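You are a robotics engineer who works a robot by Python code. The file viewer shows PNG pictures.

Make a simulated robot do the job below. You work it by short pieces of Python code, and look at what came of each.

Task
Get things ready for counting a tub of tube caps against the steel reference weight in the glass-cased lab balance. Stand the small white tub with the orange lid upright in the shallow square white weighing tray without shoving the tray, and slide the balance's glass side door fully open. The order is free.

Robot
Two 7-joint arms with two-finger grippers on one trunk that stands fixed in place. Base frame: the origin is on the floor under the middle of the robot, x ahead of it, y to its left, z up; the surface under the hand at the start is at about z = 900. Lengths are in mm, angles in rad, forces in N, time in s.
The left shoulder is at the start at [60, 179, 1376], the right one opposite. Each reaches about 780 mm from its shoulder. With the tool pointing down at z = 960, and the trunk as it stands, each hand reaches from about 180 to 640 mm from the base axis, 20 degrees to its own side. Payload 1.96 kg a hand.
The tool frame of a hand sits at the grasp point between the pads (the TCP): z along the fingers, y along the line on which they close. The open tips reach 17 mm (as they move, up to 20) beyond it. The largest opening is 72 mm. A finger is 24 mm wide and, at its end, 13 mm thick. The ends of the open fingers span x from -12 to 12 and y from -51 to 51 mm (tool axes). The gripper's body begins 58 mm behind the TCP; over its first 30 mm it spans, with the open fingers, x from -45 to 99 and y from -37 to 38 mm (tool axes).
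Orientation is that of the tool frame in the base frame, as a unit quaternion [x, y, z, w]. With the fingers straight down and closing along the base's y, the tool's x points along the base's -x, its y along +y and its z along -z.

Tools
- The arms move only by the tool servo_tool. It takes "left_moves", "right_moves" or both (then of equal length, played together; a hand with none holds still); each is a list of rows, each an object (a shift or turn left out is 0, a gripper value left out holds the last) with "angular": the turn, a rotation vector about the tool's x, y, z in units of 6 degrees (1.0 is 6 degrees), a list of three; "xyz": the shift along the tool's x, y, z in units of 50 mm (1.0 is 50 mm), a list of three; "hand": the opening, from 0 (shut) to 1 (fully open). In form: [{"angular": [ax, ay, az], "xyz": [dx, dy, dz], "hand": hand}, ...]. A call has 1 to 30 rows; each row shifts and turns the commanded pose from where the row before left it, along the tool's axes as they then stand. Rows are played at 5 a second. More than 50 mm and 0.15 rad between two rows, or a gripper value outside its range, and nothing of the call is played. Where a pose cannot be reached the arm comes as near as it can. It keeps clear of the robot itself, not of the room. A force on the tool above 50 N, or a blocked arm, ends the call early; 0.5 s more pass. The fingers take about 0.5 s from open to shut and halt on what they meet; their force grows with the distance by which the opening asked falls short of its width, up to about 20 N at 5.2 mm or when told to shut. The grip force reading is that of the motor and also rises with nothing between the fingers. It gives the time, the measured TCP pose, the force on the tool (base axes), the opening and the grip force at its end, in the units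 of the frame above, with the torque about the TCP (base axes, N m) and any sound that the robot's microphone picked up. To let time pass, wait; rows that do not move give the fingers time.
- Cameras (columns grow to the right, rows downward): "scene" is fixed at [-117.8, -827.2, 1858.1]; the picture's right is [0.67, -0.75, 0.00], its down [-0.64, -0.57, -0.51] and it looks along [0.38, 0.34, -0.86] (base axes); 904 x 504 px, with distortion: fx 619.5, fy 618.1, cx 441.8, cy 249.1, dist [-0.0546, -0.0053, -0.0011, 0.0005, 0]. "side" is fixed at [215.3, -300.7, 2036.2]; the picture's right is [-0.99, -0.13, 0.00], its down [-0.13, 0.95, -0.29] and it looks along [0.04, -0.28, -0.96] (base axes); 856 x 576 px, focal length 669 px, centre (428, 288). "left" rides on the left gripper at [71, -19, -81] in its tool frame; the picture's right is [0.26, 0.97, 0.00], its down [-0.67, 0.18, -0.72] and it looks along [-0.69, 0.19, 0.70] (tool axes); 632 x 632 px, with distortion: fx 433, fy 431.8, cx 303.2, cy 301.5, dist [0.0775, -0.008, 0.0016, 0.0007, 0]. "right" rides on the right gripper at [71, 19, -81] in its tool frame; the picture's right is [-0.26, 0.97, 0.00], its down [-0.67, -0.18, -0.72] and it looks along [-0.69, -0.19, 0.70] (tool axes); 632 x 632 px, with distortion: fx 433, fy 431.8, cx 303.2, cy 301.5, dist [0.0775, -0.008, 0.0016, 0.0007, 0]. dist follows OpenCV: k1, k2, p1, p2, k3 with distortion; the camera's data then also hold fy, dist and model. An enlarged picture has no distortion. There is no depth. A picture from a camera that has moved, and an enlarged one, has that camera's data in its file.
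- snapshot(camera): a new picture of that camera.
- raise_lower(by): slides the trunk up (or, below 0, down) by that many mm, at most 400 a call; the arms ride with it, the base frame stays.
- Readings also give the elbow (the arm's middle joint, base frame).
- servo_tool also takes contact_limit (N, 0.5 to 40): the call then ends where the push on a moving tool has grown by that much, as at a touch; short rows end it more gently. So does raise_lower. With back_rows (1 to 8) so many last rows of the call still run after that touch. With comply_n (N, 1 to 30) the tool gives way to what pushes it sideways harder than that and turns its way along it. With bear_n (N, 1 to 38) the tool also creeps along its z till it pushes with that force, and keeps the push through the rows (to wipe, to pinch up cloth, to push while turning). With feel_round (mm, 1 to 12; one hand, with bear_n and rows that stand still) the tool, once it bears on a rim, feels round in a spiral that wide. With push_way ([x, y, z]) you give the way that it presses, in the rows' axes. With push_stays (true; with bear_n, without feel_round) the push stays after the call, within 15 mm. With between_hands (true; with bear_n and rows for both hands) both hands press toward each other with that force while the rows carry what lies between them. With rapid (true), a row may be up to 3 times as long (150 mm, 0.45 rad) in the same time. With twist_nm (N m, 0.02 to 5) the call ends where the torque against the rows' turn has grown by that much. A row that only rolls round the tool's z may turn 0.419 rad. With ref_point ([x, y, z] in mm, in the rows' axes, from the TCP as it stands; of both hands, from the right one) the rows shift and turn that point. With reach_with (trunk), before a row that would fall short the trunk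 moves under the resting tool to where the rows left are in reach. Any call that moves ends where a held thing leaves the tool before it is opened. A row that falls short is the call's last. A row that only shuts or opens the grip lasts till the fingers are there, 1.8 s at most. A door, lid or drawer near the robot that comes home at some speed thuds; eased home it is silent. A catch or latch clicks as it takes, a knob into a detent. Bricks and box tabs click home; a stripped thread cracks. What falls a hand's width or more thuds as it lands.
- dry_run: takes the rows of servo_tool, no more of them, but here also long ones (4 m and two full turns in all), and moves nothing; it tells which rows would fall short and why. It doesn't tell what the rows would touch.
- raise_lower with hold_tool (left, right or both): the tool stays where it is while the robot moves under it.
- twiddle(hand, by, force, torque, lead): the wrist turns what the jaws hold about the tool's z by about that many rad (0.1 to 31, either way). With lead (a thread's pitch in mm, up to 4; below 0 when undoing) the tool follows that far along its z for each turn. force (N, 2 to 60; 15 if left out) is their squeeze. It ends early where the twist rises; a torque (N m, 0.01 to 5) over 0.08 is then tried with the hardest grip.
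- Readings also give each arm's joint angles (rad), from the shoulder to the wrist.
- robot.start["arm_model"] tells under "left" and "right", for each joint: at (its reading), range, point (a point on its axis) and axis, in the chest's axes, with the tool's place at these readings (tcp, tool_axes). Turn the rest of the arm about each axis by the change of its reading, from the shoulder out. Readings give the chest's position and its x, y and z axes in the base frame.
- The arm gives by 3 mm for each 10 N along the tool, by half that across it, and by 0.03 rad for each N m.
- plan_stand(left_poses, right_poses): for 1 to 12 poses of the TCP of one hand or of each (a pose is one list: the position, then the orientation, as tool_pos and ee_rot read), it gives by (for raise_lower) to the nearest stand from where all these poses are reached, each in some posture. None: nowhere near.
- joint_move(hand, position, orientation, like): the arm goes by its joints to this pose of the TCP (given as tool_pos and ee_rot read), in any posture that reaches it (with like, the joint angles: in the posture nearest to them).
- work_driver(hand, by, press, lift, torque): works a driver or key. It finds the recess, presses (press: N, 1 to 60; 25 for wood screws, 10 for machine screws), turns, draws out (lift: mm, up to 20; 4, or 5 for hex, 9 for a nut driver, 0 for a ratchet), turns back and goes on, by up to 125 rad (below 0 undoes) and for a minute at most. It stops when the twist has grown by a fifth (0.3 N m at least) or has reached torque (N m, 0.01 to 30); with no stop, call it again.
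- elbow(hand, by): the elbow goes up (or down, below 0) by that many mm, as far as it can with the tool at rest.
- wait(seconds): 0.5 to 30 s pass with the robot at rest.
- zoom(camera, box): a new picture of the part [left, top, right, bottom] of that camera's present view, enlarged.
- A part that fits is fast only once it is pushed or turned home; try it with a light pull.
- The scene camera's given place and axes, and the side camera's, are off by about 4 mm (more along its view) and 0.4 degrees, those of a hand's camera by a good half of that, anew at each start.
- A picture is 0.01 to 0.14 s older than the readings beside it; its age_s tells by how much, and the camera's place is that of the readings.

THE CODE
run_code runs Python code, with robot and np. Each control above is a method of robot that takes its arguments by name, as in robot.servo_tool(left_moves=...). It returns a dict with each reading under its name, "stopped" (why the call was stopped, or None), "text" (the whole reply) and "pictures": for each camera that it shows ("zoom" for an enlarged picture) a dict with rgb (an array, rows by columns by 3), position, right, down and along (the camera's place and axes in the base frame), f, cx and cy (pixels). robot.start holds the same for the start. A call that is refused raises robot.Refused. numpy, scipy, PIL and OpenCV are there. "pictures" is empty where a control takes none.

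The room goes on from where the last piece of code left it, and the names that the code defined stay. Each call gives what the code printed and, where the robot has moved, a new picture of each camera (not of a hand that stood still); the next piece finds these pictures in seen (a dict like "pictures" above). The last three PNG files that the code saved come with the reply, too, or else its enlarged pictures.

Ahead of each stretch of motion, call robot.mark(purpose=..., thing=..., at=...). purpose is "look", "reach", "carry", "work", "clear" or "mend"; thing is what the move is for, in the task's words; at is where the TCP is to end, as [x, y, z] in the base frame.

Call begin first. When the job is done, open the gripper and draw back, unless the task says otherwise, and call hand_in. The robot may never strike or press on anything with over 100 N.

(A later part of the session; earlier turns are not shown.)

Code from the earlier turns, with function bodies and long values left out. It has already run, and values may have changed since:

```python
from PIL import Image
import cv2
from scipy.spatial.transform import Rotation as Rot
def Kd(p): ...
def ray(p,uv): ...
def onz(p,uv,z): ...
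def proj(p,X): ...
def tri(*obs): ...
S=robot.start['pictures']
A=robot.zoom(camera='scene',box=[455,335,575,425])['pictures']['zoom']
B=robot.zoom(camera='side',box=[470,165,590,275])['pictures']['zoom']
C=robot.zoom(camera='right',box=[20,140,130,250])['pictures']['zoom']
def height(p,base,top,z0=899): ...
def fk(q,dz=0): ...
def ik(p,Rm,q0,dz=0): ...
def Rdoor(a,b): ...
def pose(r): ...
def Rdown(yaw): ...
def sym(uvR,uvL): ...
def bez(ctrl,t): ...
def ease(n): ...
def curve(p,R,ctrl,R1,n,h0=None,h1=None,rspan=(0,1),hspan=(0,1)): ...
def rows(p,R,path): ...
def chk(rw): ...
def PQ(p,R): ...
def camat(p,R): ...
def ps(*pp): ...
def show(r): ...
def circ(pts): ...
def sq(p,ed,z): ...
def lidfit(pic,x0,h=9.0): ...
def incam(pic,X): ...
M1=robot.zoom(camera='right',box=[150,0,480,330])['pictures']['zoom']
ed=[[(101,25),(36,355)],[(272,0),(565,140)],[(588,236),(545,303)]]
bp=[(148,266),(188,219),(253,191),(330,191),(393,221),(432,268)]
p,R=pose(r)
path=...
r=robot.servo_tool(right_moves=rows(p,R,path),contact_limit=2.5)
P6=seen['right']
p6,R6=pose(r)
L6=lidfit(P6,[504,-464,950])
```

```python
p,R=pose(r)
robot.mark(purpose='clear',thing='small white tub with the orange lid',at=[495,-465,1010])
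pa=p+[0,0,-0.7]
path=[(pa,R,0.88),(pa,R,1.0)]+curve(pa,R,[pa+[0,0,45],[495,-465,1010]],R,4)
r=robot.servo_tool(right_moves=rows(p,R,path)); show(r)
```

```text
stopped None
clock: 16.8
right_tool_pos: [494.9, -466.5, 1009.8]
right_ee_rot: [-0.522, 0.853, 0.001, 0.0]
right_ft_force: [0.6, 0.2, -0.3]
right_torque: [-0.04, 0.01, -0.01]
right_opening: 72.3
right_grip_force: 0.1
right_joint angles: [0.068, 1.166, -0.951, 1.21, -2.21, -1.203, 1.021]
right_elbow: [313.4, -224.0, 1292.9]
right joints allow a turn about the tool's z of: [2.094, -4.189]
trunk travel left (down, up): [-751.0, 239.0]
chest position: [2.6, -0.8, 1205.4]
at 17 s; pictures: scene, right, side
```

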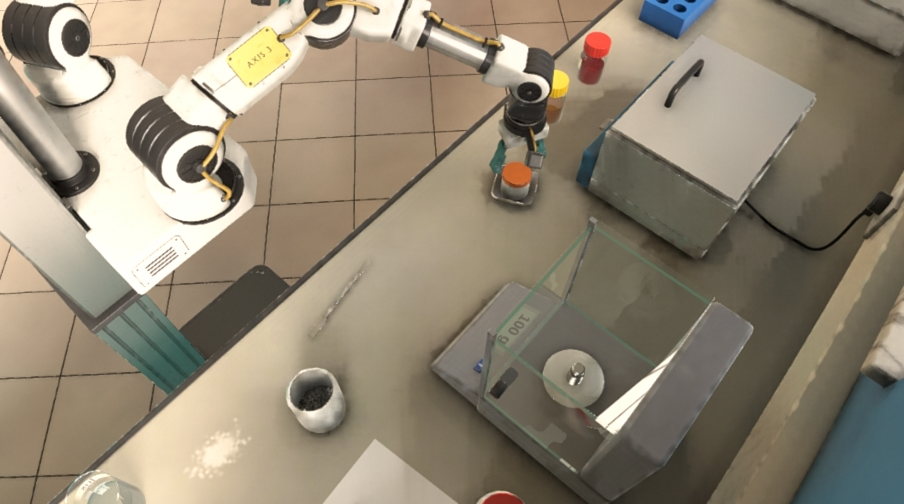

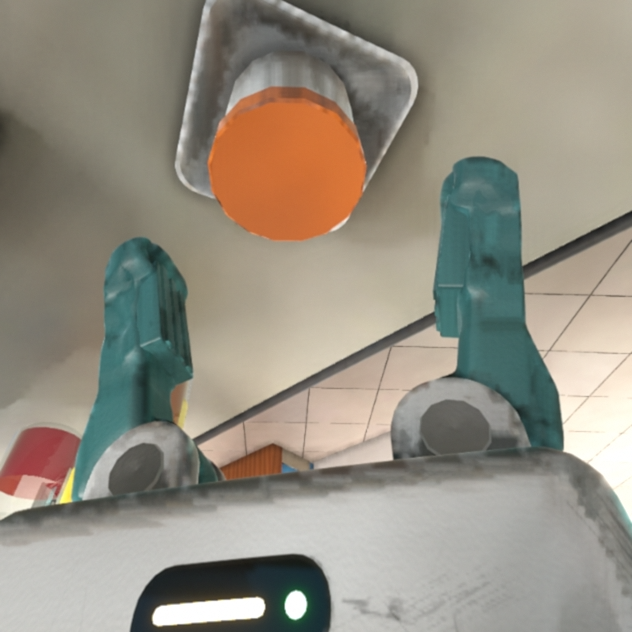

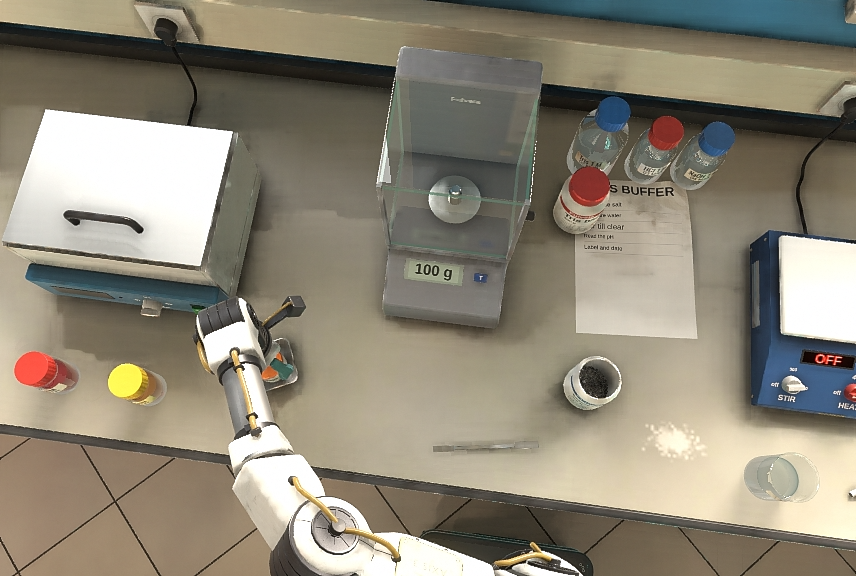

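```python
print(lidfit(seen['right'],[504,-464,950]))
p,R=pose(r)
Rk=Rdoor(38,68)
grip=np.array([103,-709.5,1099.5]); pre=grip-60*Rk[:,2]; print(pre)
path=curve(p,R,[[400,-490,1120],[110,-540,1135],[40,-610,1128],pre],Rk,22,1.0,0.62,rspan=(0.25,0.97),hspan=(0.4,0.8))
rw=rows(p,R,path); print(chk(rw))
import itertools
HP=np.array(list(itertools.product((-12,12),(-51,51),(17,-30)))+list(itertools.product((-45,35),(-38,38),(-58,-130)))+list(itertools.product((60,99),(0,38),(-65,-105)))+list(itertools.product((-50,50),(-50,50),(-140,-230))),float)
def clear(p,R):
    X=p+HP@R.T
    def box(l,h): return np.linalg.norm(np.maximum(0,np.maximum(np.array(l)-X,X-np.array(h))),axis=1).min().round(0)
    return [float(v) for v in (box([124,-910,900],[338,-678,1211]),box([-30,-858,900],[54,-775,1030]),box([-52,-972,900],[34,-886,1072]),box([-75,-545,900],[15,-455,990]))]
q=np.array(r['right_joint angles'])
for pp,RR,h in path[1::2]+[(grip,Rk,0),(grip+[0,-80,0],Rk,0),(grip+[0,-130,0],Rk,0),(grip+[0,-165,0],Rk,0)]:
    q,e=ik(pp,RR,q,-170); print(pp.round(0),clear(pp,RR),q.round(2),round(e,1),fk(q,-170)[2][3].round(0))
print(robot.dry_run(right_moves=rows(p,R,path+[(grip,Rk,None)]+[(grip+[0,-s,0],Rk,None) for s in (50,100,130,150,160,170,180)]))['text'])
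```

```text
(array([ 504.4, -466.4,  950.9]), 0.67)
[  66.06031148 -665.66214912 1117.21164144]
(22, np.float64(34.4), np.float64(0.126))
[ 481. -470. 1024.] [151.0, 424.0, 505.0, 400.0] [ 0.06  1.13 -0.97  1.26 -2.22 -1.21  0.99] 0.0 [ 309. -223. 1304.]
[ 453. -476. 1045.] [133.0, 401.0, 482.0, 378.0] [ 0.03  1.04 -1.    1.38 -2.25 -1.2   0.91] 0.0 [ 301. -217. 1326.]
[ 410. -486. 1067.] [108.0, 367.0, 448.0, 347.0] [ 0.01  0.94 -1.06  1.54 -2.28 -1.19  0.81] 0.0 [ 287. -213. 1352.]
[ 355. -498. 1087.] [97.0, 324.0, 407.0, 299.0] [-0.03  0.78 -1.14  1.78 -2.26 -1.05  0.66] 0.0 [ 260. -205. 1388.]
[ 293. -514. 1104.] [95.0, 280.0, 367.0, 239.0] [-0.06  0.55 -1.25  2.07 -2.15 -0.81  0.43] 0.0 [ 210. -204. 1431.]
[ 228. -534. 1115.] [91.0, 247.0, 330.0, 186.0] [ 0.05  0.3  -1.3   2.26 -1.94 -0.64  0.07] 0.0 [ 147. -217. 1460.]
[ 166. -556. 1123.] [77.0, 223.0, 306.0, 150.0] [ 0.33  0.29 -1.28  2.34 -1.58 -0.79 -0.37] 0.0 [ 130. -238. 1462.]
[ 113. -583. 1126.] [52.0, 204.0, 288.0, 122.0] [ 0.69  0.45 -1.15  2.31 -1.33 -1.11 -0.57] 0.0 [ 139. -286. 1443.]
[  75. -614. 1125.] [44.0, 170.0, 252.0, 108.0] [ 0.96  0.61 -1.01  2.22 -1.16 -1.34 -0.61] 0.0 [ 133. -335. 1416.]
[  62. -646. 1121.] [42.0, 134.0, 221.0, 114.0] [ 1.09  0.73 -0.9   2.11 -1.01 -1.43 -0.59] 0.0 [ 125. -365. 1394.]
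[  66. -666. 1117.] [38.0, 115.0, 203.0, 114.0] [ 1.11  0.77 -0.87  2.04 -0.97 -1.42 -0.56] 0.0 [ 125. -374. 1384.]
[ 103. -710. 1100.] [1.0, 77.0, 169.0, 118.0] [ 1.1   0.87 -0.78  1.88 -0.87 -1.31 -0.51] 0.0 [ 138. -388. 1361.]
[ 103. -790. 1100.] [1.0, 31.0, 91.0, 146.0] [ 1.22  1.05 -0.74  1.46 -0.88 -1.2  -0.32] 0.0 [ 123. -419. 1318.]
[ 103. -840. 1100.] [1.0, 31.0, 44.0, 163.0] [ 1.32  1.2  -0.73  1.13 -0.9  -1.11 -0.16] 0.0 [ 103. -438. 1281.]
[ 103. -874. 1100.] [1.0, 33.0, 17.0, 183.0] [ 1.42  1.34 -0.74  0.8  -0.94 -1.02 -0.01] 0.0 [  78. -449. 1243.]
every row is in reach
at 17 s; pictures: scene, side
```

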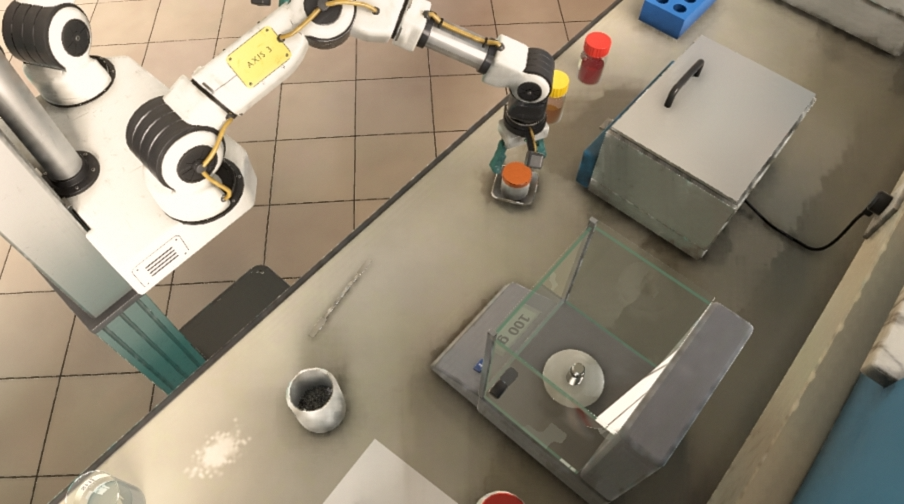

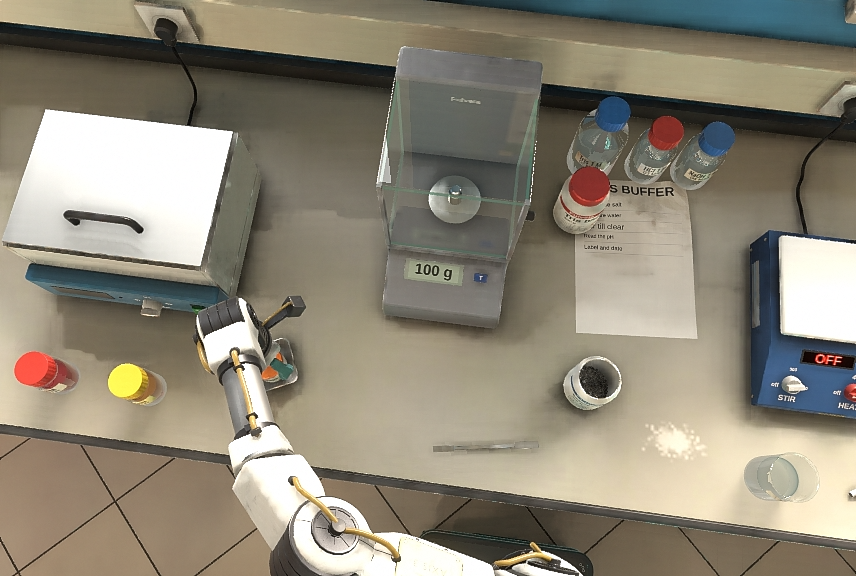

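```python
path=curve(p,R,[[400,-490,1120],[110,-545,1135],[40,-610,1128],pre],Rk,22,1.0,0.62,rspan=(0.33,1.0),hspan=(0.4,0.8))
rw=rows(p,R,path); print(chk(rw)); print(min(clear(a,b)[0] for a,b,_ in path))
d=robot.dry_run(right_moves=rw); print(d['text'])
if 'every row' in d['text']:
    robot.mark(purpose='reach',thing="balance's glass side door",at=[float(v) for v in grip])
    r=robot.servo_tool(right_moves=rw); show(r)
```

```text
(22, np.float64(34.3), np.float64(0.136))
38.0
every row is in reach
stopped None
clock: 21.7
right_tool_pos: [66.3, -666.0, 1118.8]
right_ee_rot: [-0.184, 0.783, -0.53, 0.27]
right_ft_force: [-0.2, -0.8, 0.1]
right_torque: [0.01, -0.02, 0.0]
right_opening: 44.4
right_grip_force: 0.1
right_joint angles: [1.157, 0.733, -0.819, 2.037, -0.995, -1.389, -0.581]
right_elbow: [119.5, -369.7, 1387.9]
right joints allow a turn about the tool's z of: [3.665, -3.665]
trunk travel left (down, up): [-751.0, 239.0]
chest position: [-0.1, -2.7, 1205.8]
at 22 s; pictures: scene, right, side
```

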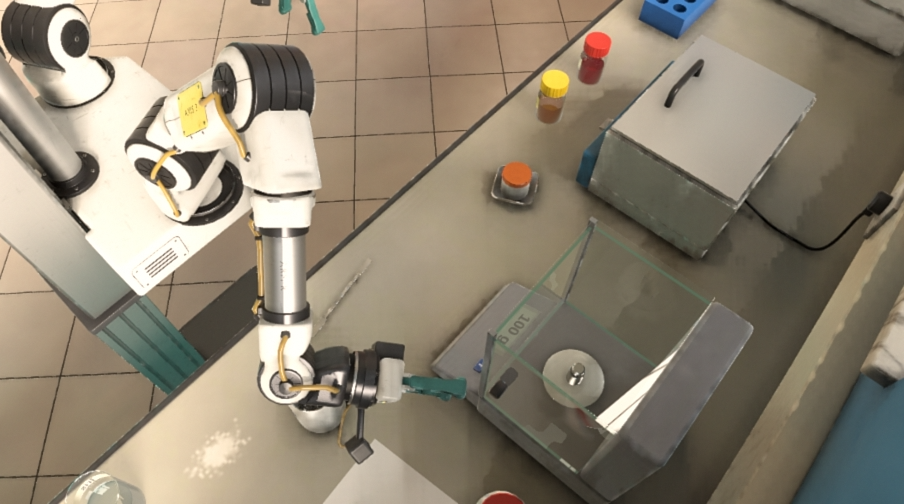

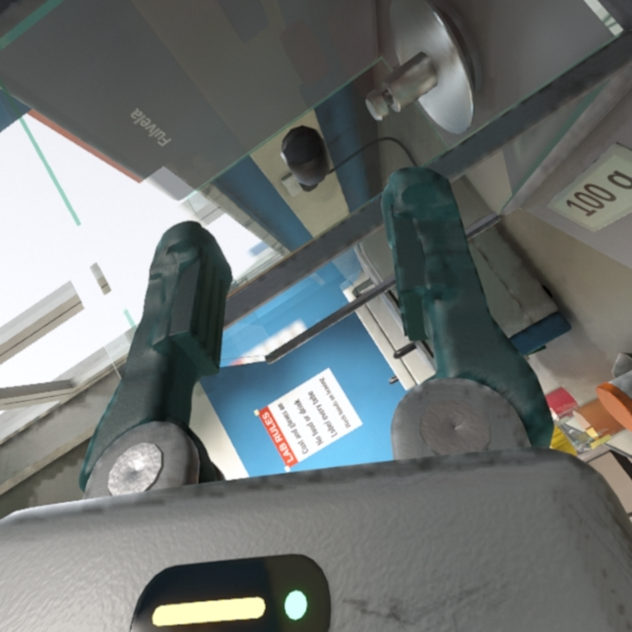

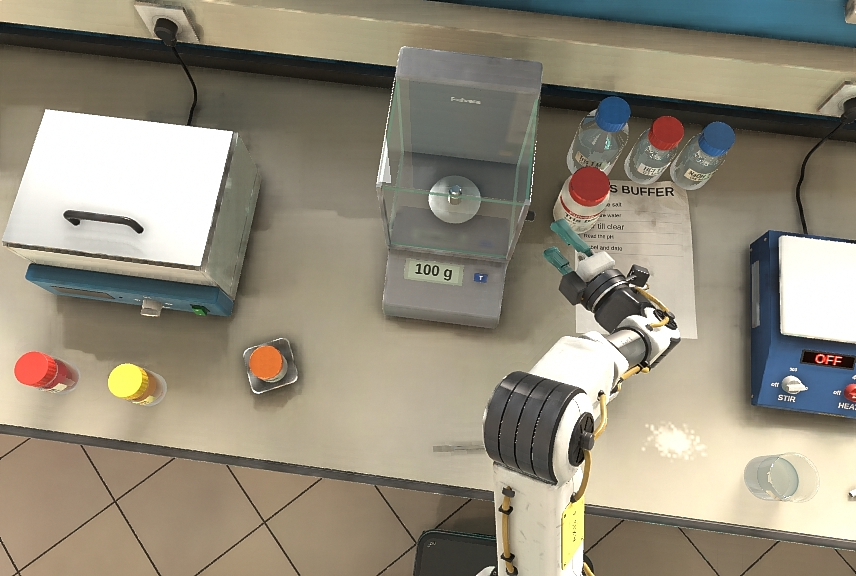

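```python
P7=seen['right']; p7,R7=pose(r)
Q1=robot.zoom(camera='right',box=[248,100,358,210])['pictures']['zoom']
Q2=robot.zoom(camera='scene',box=[380,335,540,430])['pictures']['zoom']
Q3=robot.zoom(camera='side',box=[490,190,640,300])['pictures']['zoom']
```

```text
at 22 s; pictures: 085_zoom.png, 086_zoom.png, 087_zoom.png
```

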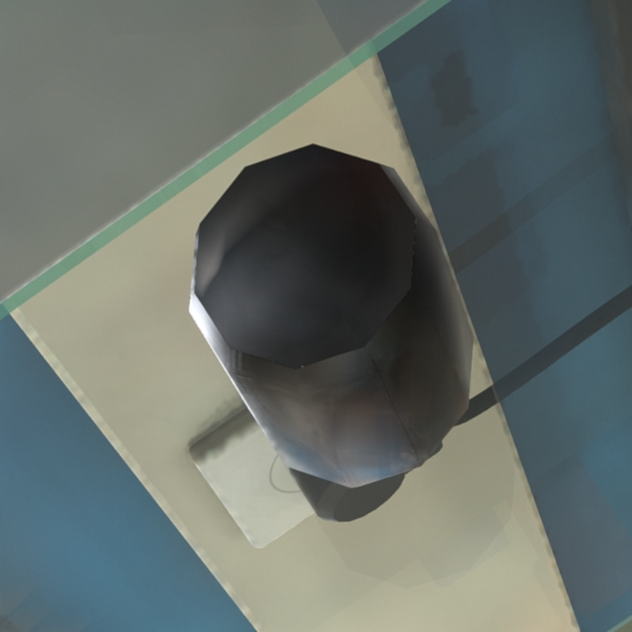

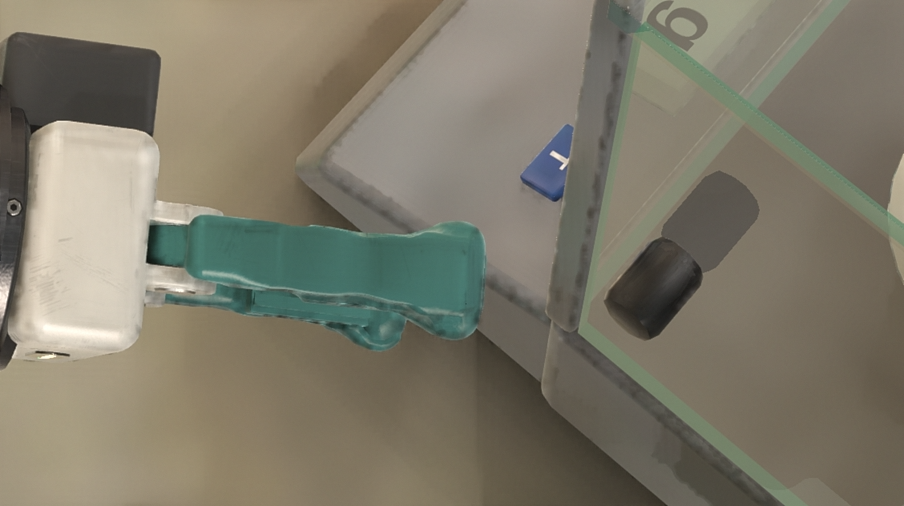

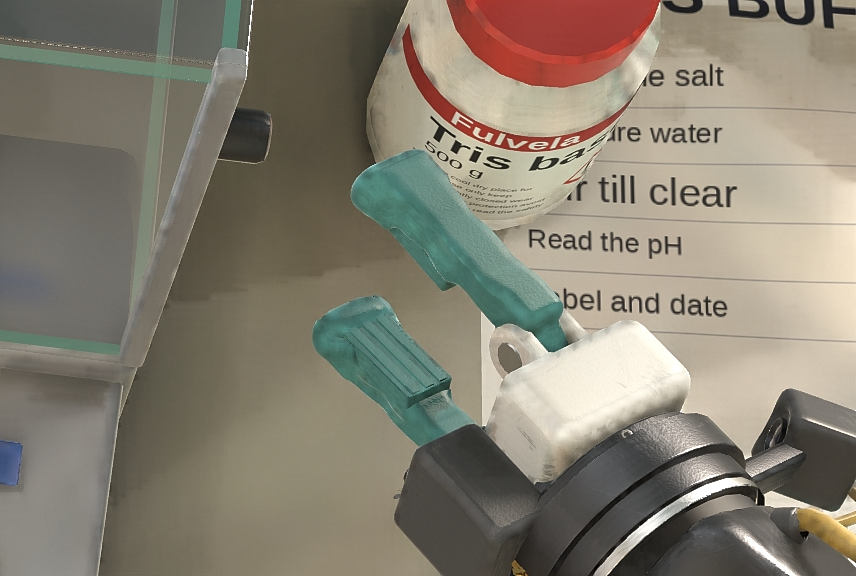

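```python
print('end',tri((Q1,(305,256)),(C,(207,198))),tri((Q1,(305,256)),(A,(332,331))),tri((Q1,(305,256)),(B,(452,267))))
print('base',tri((Q1,(364,378)),(C,(308,340))),tri((Q1,(364,378)),(A,(385,270))))
for x in (106,108,110,126,128,130):
    o,v=ray(Q1,(305,256) if x<120 else (364,378)); print(x,(o+v*(x-o[0])/v[0]).round(1))
print('dia',236/Q1['f']*((np.array([110,-718,1097])-Q1['position'])@Q1['along']))
print('cam in tool',R7.T@(P7['position']-p7))
out=[]
for pic in (Q2,Q3):
    im=pic['rgb'].copy()
    for y in (-36,-24,24,36):
        pts=[p7+R7@np.array([x,y,z]) for x,z in ((-12,0),(-12,19),(12,19),(12,0))]
        cv2.polylines(im,[proj(pic,pts).round().astype(np.int32)],False,(255,0,0),1)
    out.append(im[:,:856])
Image.fromarray(np.vstack(out)).save('ov.png')
```

```text
end (array([ 106.6, -717.4, 1096.4]), [0.0, 0.0]) (array([ 105.5, -715.9, 1096.7]), [0.8, 0.8]) (array([ 106.4, -715.2, 1095.6]), [2.0, 2.0])
base (array([ 127.6, -718.2, 1096.2]), [0.1, 0.1]) (array([ 124.7, -716. , 1096.6]), [0.9, 0.9])
106 [ 106.  -717.1 1096.4]
108 [ 108.  -718.1 1096.3]
110 [ 110.  -719.2 1096.2]
126 [ 126.  -717.5 1096.3]
128 [ 128.  -718.4 1096.2]
130 [ 130.  -719.4 1096.1]
dia 14.934040137688124
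cam in tool [ 71.38112926  21.43902303 -79.05183538]
at 22 s; pictures: ov.png
```

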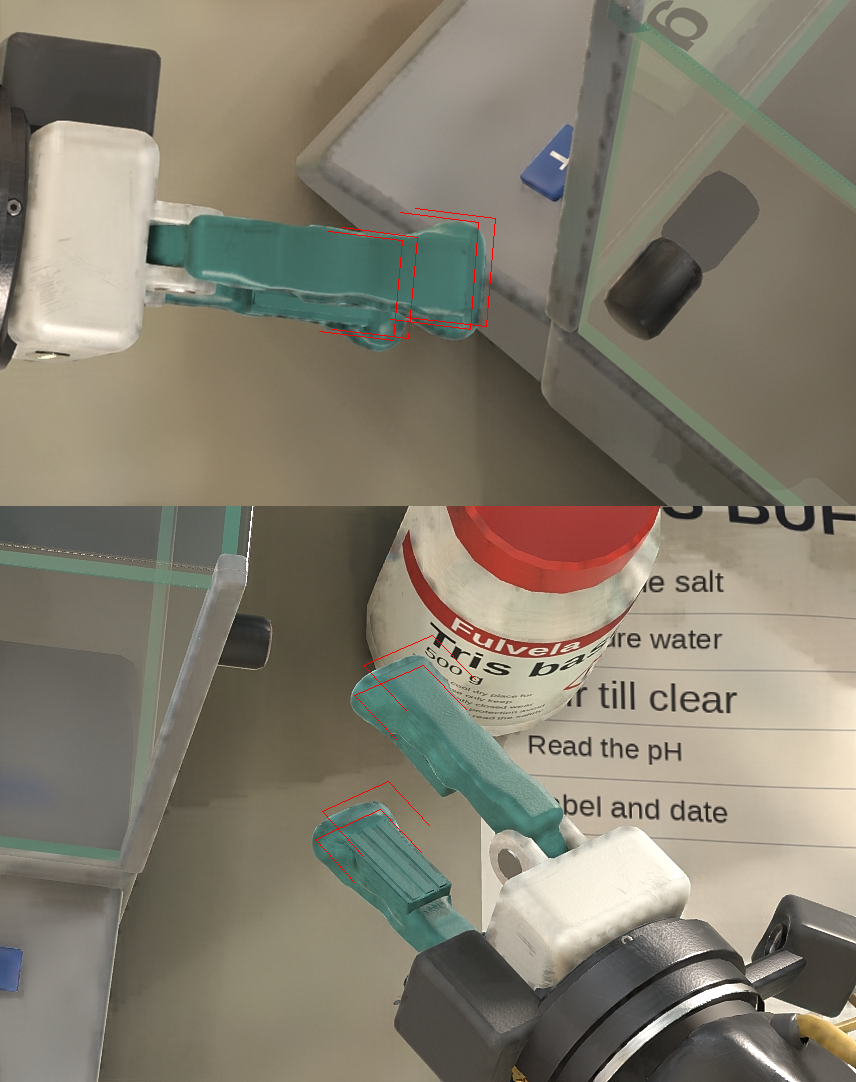

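```python
def tcp_cam(pic,R): return pic['position']-R@np.array([71,19.3,-81.])
pc=tcp_cam(P7,R7)*0.7+p7*0.3
grip=np.array([0,-717.2,1096.4])-5*R7[:,2]; grip[0]=103.5
print(pc,grip)
robot.mark(purpose='reach',thing="balance's glass side door",at=[float(v) for v in grip])
path=curve(pc,R7,[grip],R7,6,0.62,0.45,hspan=(0.1,0.9))
r=robot.servo_tool(right_moves=rows(pc,R7,path)); show(r)
U1=robot.zoom(camera='right',box=[170,120,450,400])['pictures']['zoom']
U2=robot.zoom(camera='scene',box=[400,335,560,430])['pictures']['zoom']
U3=robot.zoom(camera='side',box=[480,175,630,285])['pictures']['zoom']
```

```text
[  66.9291793  -666.59329198 1116.94932715] [ 103.5        -713.54961953 1097.86463385]
stopped None
clock: 23.5
right_tool_pos: [104.1, -713.3, 1097.5]
right_ee_rot: [-0.184, 0.785, -0.527, 0.27]
right_ft_force: [0.8, -0.2, -0.5]
right_torque: [-0.03, 0.03, 0.01]
right_opening: 31.5
right_grip_force: 0.0
right_joint angles: [1.141, 0.846, -0.737, 1.857, -0.899, -1.283, -0.525]
right_elbow: [127.7, -388.3, 1367.6]
right joints allow a turn about the tool's z of: [3.665, -3.665]
trunk travel left (down, up): [-751.0, 239.0]
chest position: [0.1, -2.7, 1205.8]
at 24 s; pictures: scene, right, side, 089_zoom.png, 090_zoom.png, 091_zoom.png
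```

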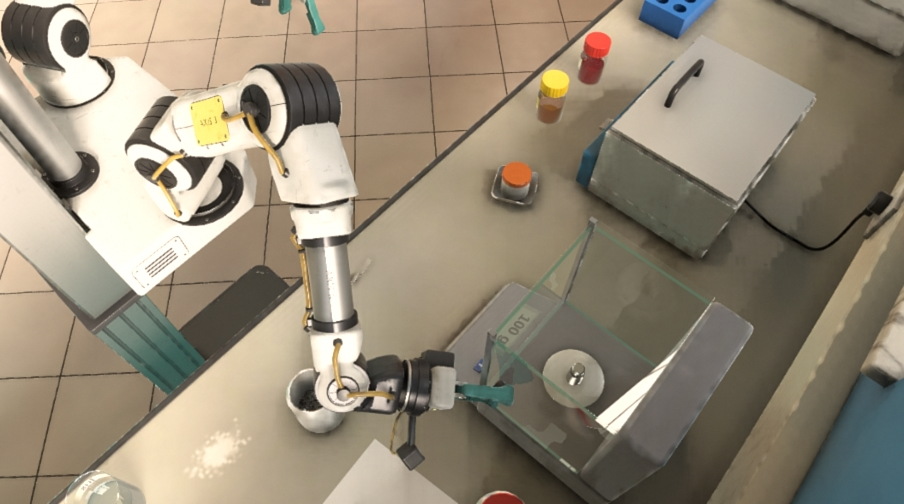

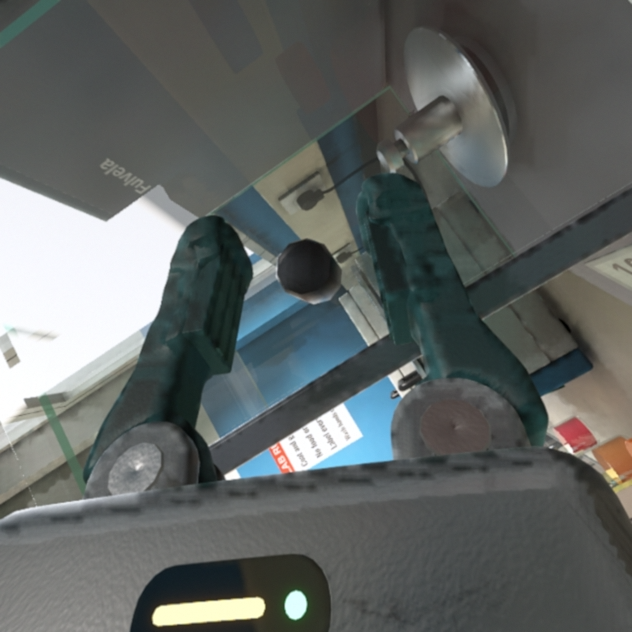

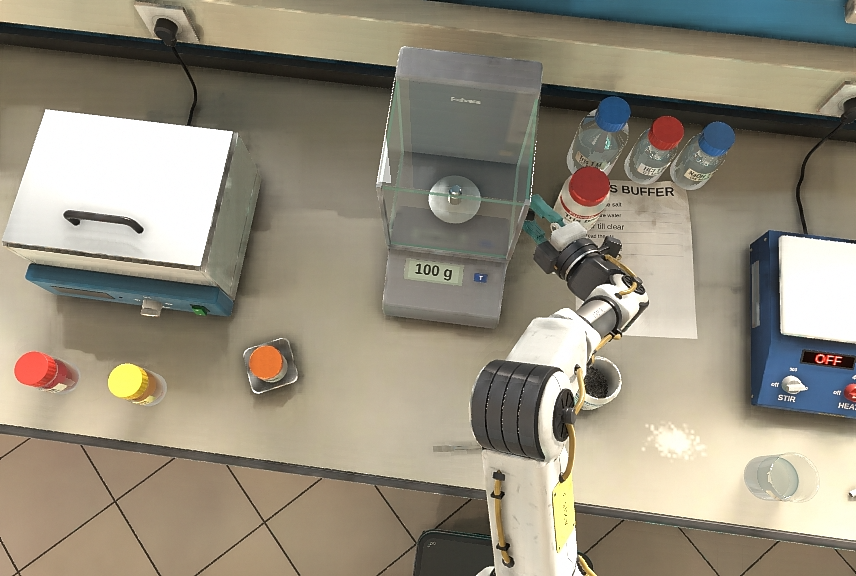

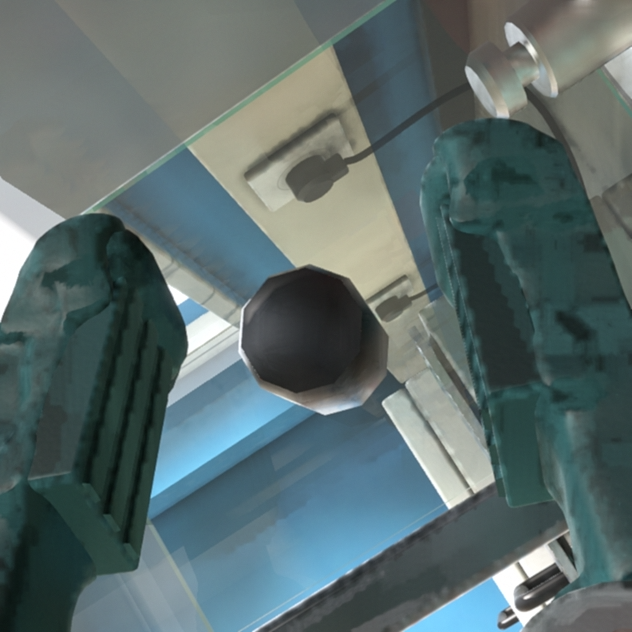

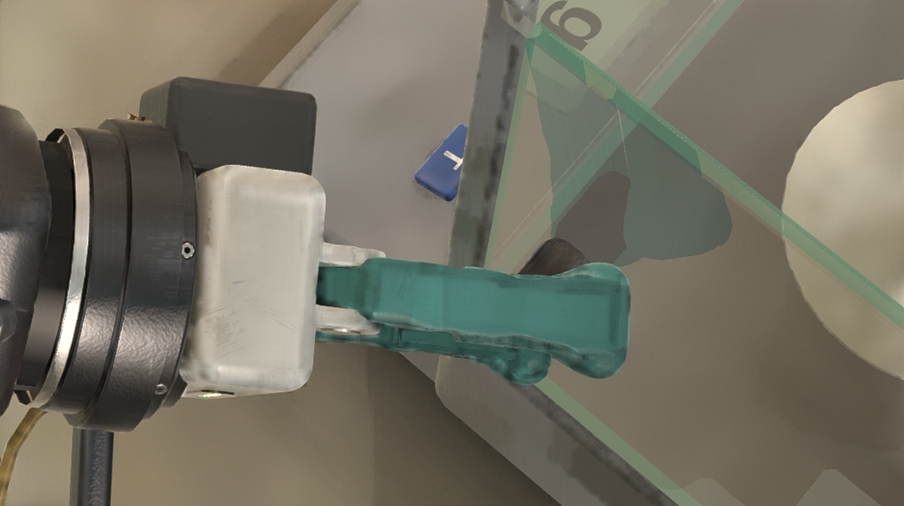

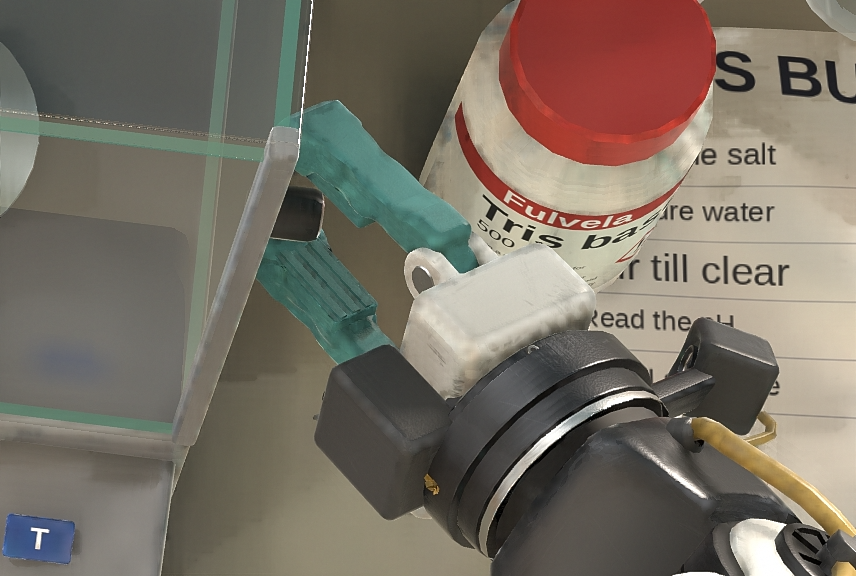

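```python
r=robot.servo_tool(right_moves=[{'xyz':[0,0.6/50,0],'hand':0.28},{'hand':0.0},{},{}]); show(r)
```

```text
stopped None
clock: 24.9
right_tool_pos: [103.9, -712.9, 1097.2]
right_ee_rot: [-0.184, 0.782, -0.53, 0.271]
right_ft_force: [0.6, -1.5, 0.8]
right_mean force: [0.5, -0.91, 0.68]
right_torque: [-0.05, -0.02, -0.02]
right_opening: 14.8
right_grip_force: 19.8
right_joint angles: [1.145, 0.85, -0.733, 1.859, -0.892, -1.292, -0.532]
right_elbow: [130.6, -387.0, 1363.7]
right joints allow a turn about the tool's z of: [3.665, -3.665]
trunk travel left (down, up): [-751.0, 239.0]
chest position: [0.2, -2.9, 1205.8]
at 25 s; pictures: scene, right, side
```

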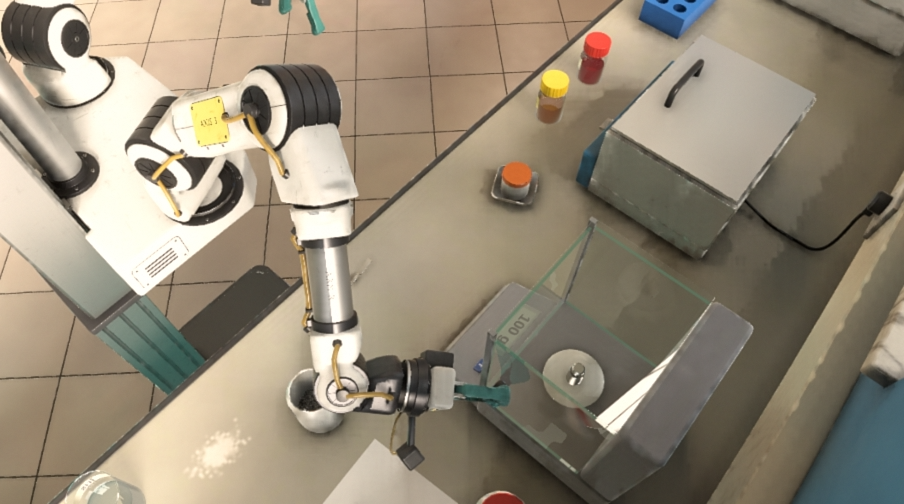

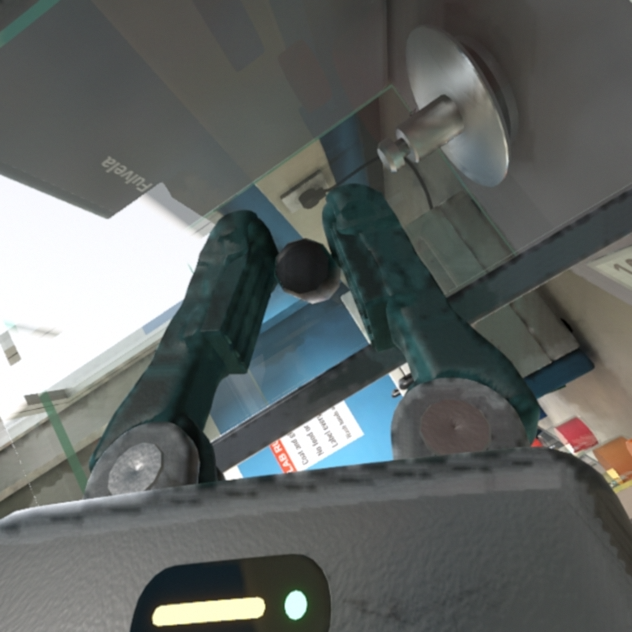

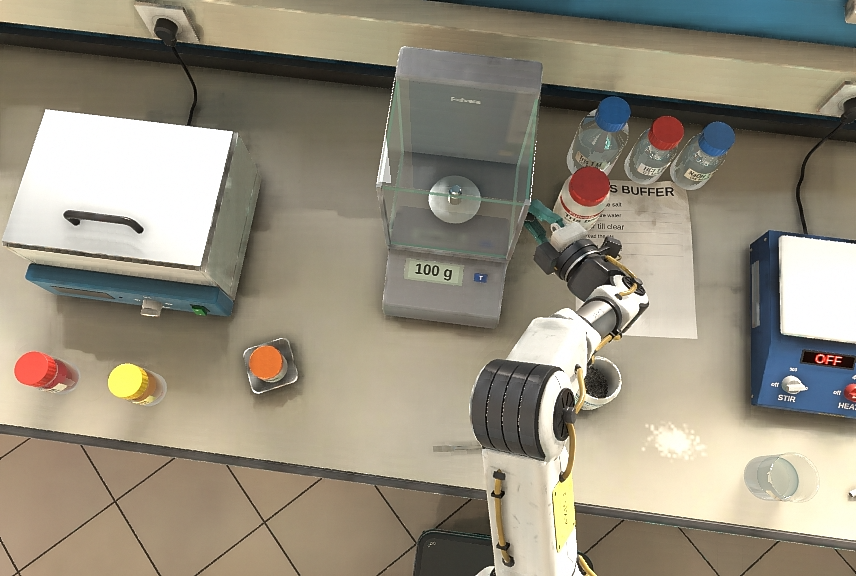

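```python
pg,Rg=pose(r); PG=seen['right']
Rc=Rot.from_quat([-0.184,0.7835,-0.529,0.2703]).as_matrix()
dv=np.array([0.002,-1,0])
robot.mark(purpose='work',thing="balance's glass side door",at=[104,-848,1097])
path=[(pg+dv*s,Rc,None) for s in np.arange(1,28)*5.0]
r=robot.servo_tool(right_moves=rows(pg,Rc,path),contact_limit=10,comply_n=5); show(r)
V1=robot.zoom(camera='scene',box=[440,290,780,504])['pictures']['zoom']
V2=robot.zoom(camera='side',box=[440,10,700,280])['pictures']['zoom']
```

```text
stopped stopped in row 24 (right hand): the force on the tool changed by as much as was asked; the commanded pose now lies on the row's line, as far along as the tool got
clock: 30.1
right_tool_pos: [104.7, -821.0, 1098.2]
right_ee_rot: [-0.185, 0.783, -0.527, 0.275]
right_ft_force: [0.0, 2.9, 1.3]
right_torque: [0.0, -0.05, 0.12]
right_opening: 14.5
right_grip_force: 20.2
right_joint angles: [1.307, 1.126, -0.689, 1.251, -0.923, -1.138, -0.236]
right_elbow: [105.2, -429.5, 1295.8]
right joints allow a turn about the tool's z of: [3.316, -3.665]
trunk travel left (down, up): [-750.0, 240.0]
chest position: [0.1, -2.3, 1205.8]
stopped in row 24 (right hand): the force on the tool changed by as much as was asked; the commanded pose now lies on the row's line, as far along as the tool got
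at 30 s; pictures: scene, right, side, 096_zoom.png, 097_zoom.png
```

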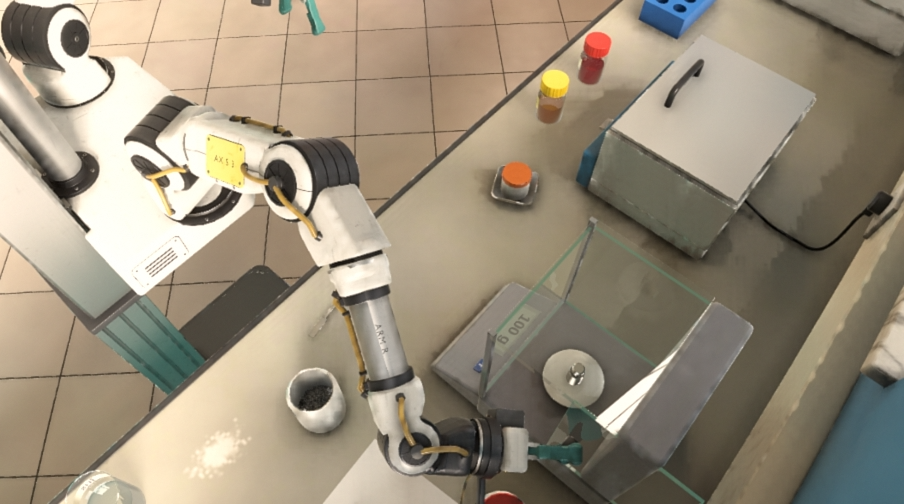

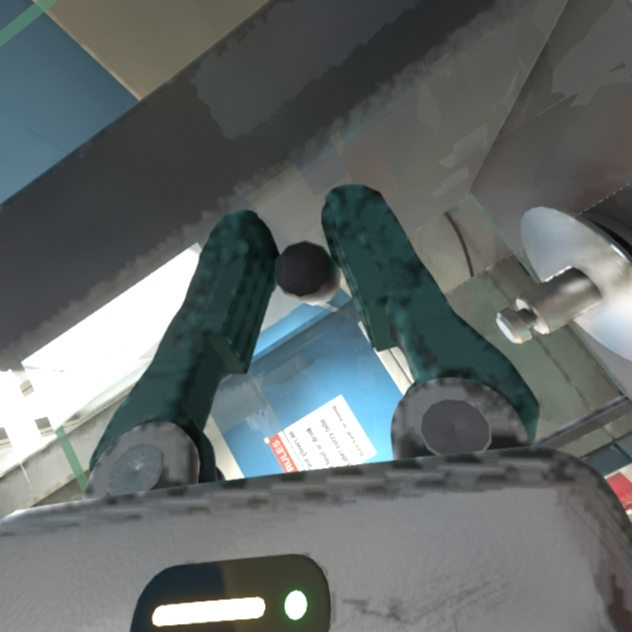

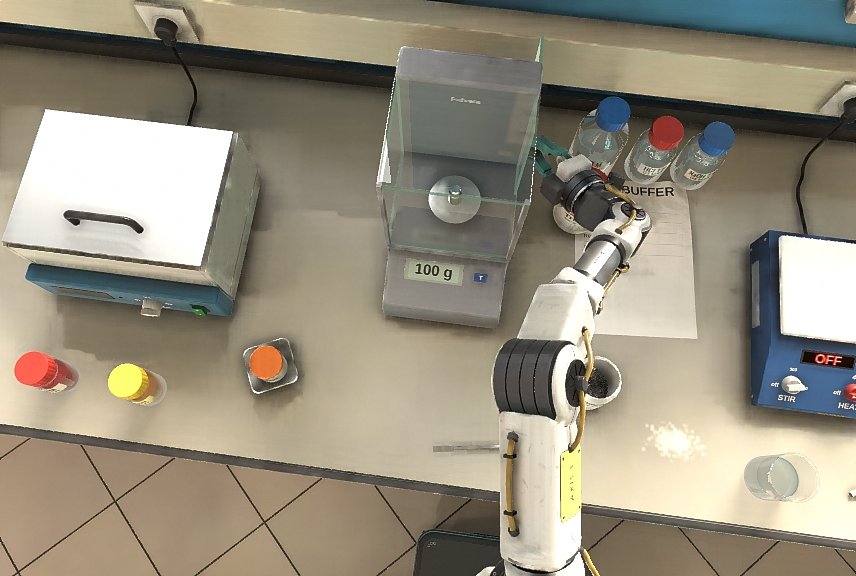

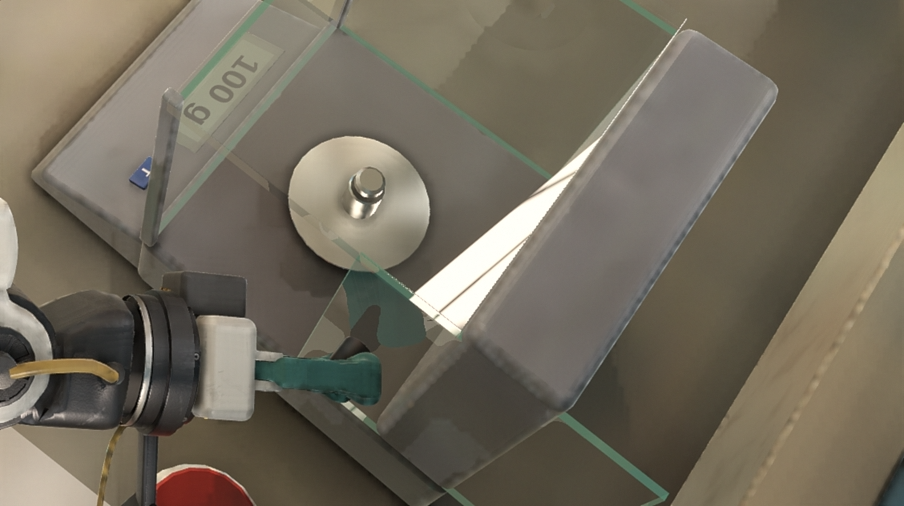

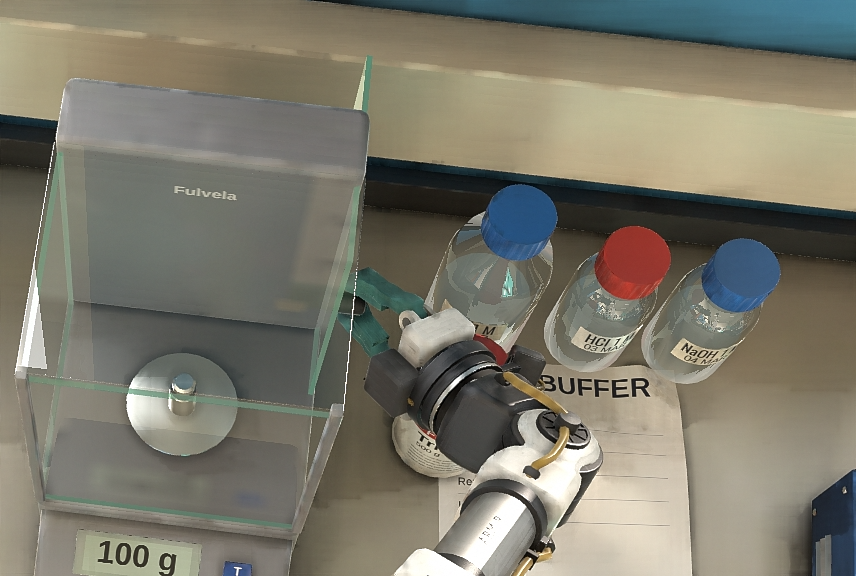

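```python
print('door rear top corner',tri((V1,(668,497)),(V2,(370,57))))
print('housing rear -x',tri((V1,(562,412)),(V2,(367,113))),'post top',tri((V1,(171,93)),(V2,(337,410))))
print('weight',tri((V1,(369,181)),(V2,(184,383))))
pe,Re=pose(r); print(clear(pe,Re))
W1=robot.zoom(camera='scene',box=[600,250,904,504])['pictures']['zoom']
W2=robot.zoom(camera='scene',box=[510,400,690,504])['pictures']['zoom']
W3=robot.zoom(camera='side',box=[490,15,620,200])['pictures']['zoom']
# wall duct edges (lines along x): y,z from the two fixed cameras
def line_yz(uvs,uvd):
    o,v=ray(S['scene'],uvs);o2,v2=ray(S['side'],uvd)
    t=np.linalg.solve(np.stack([v[1:],-v2[1:]],1),(o2-o)[1:]); return (o+v*t[0]).round(0),(o2+v2*t[1]).round(0)
print(line_yz((708,502),(560,57)),line_yz((740,502),(560,57)),line_yz((740,502),(560,40)),line_yz((708,502),(560,84)))
```

```text
door rear top corner (array([ 132.1, -963.7, 1187.4]), [2.0, 2.0])
housing rear -x (array([ 130.2, -909.6, 1197. ]), [0.2, 0.2]) post top (array([ 130.7, -682.8, 1206.1]), [1.0, 1.0])
weight (array([ 232.1, -770.8, 1031.1]), [0.3, 0.3])
[0.0, 29.0, 59.0, 154.0]
(array([ 163., -983., 1116.]), array([  93., -983., 1116.])) (array([  211., -1026.,  1059.]), array([   86., -1026.,  1059.])) (array([  185., -1010.,  1123.]), array([   97., -1010.,  1123.])) (array([  203., -1005.,  1013.]), array([   75., -1005.,  1013.]))
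at 30 s; pictures: 099_zoom.png, 100_zoom.png, 101_zoom.png
```

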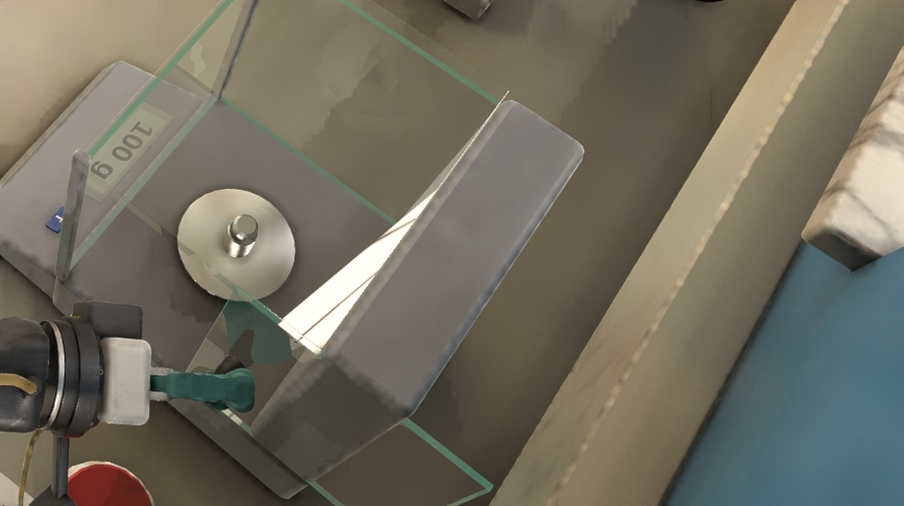

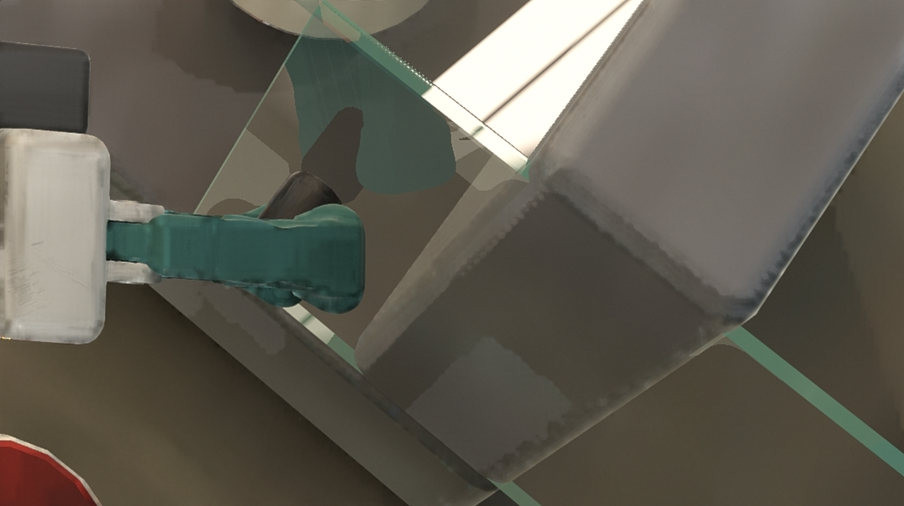

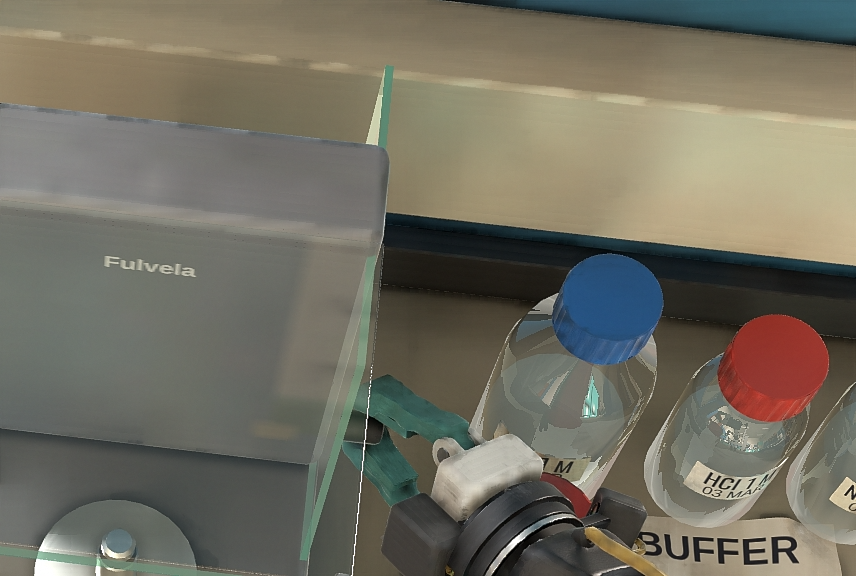

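```python
p,R=pose(r)
end=np.array([35,-700,1150.])
robot.mark(purpose='clear',thing="balance's glass side door",at=end.tolist())
path=[(p,R,0.42)]+curve(p,R,[p-60*R[:,2],end],R,8,0.42,1.0,hspan=(0.3,0.9))
rw=rows(p,R,path); print(chk(rw),[clear(a,b) for a,b,_ in path])
r=robot.servo_tool(right_moves=rw); show(r)
X1=robot.zoom(camera='scene',box=[440,290,780,504])['pictures']['zoom']
X2=robot.zoom(camera='side',box=[230,305,395,410])['pictures']['zoom']
X3=robot.zoom(camera='scene',box=[440,155,580,280])['pictures']['zoom']
```

```text
(9, np.float64(26.1), np.float64(0.0)) [[0.0, 29.0, 59.0, 154.0], [5.0, 31.0, 66.0, 154.0], [14.0, 36.0, 80.0, 155.0], [27.0, 38.0, 99.0, 159.0], [39.0, 41.0, 122.0, 155.0], [50.0, 58.0, 146.0, 156.0], [59.0, 77.0, 165.0, 159.0], [66.0, 91.0, 179.0, 157.0], [69.0, 99.0, 187.0, 158.0]]
stopped None
clock: 32.7
right_tool_pos: [35.1, -701.2, 1148.9]
right_ee_rot: [-0.184, 0.784, -0.526, 0.275]
right_ft_force: [0.6, 0.4, -0.3]
right_torque: [-0.01, -0.05, 0.03]
right_opening: 71.9
right_grip_force: 0.1
right_joint angles: [1.243, 0.77, -0.85, 1.836, -1.08, -1.398, -0.414]
right_elbow: [101.4, -382.2, 1386.1]
right joints allow a turn about the tool's z of: [3.491, -3.84]
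trunk travel left (down, up): [-750.0, 240.0]
chest position: [-0.2, -2.5, 1205.8]
at 33 s; pictures: scene, right, side, 103_zoom.png, 104_zoom.png, 105_zoom.png
```

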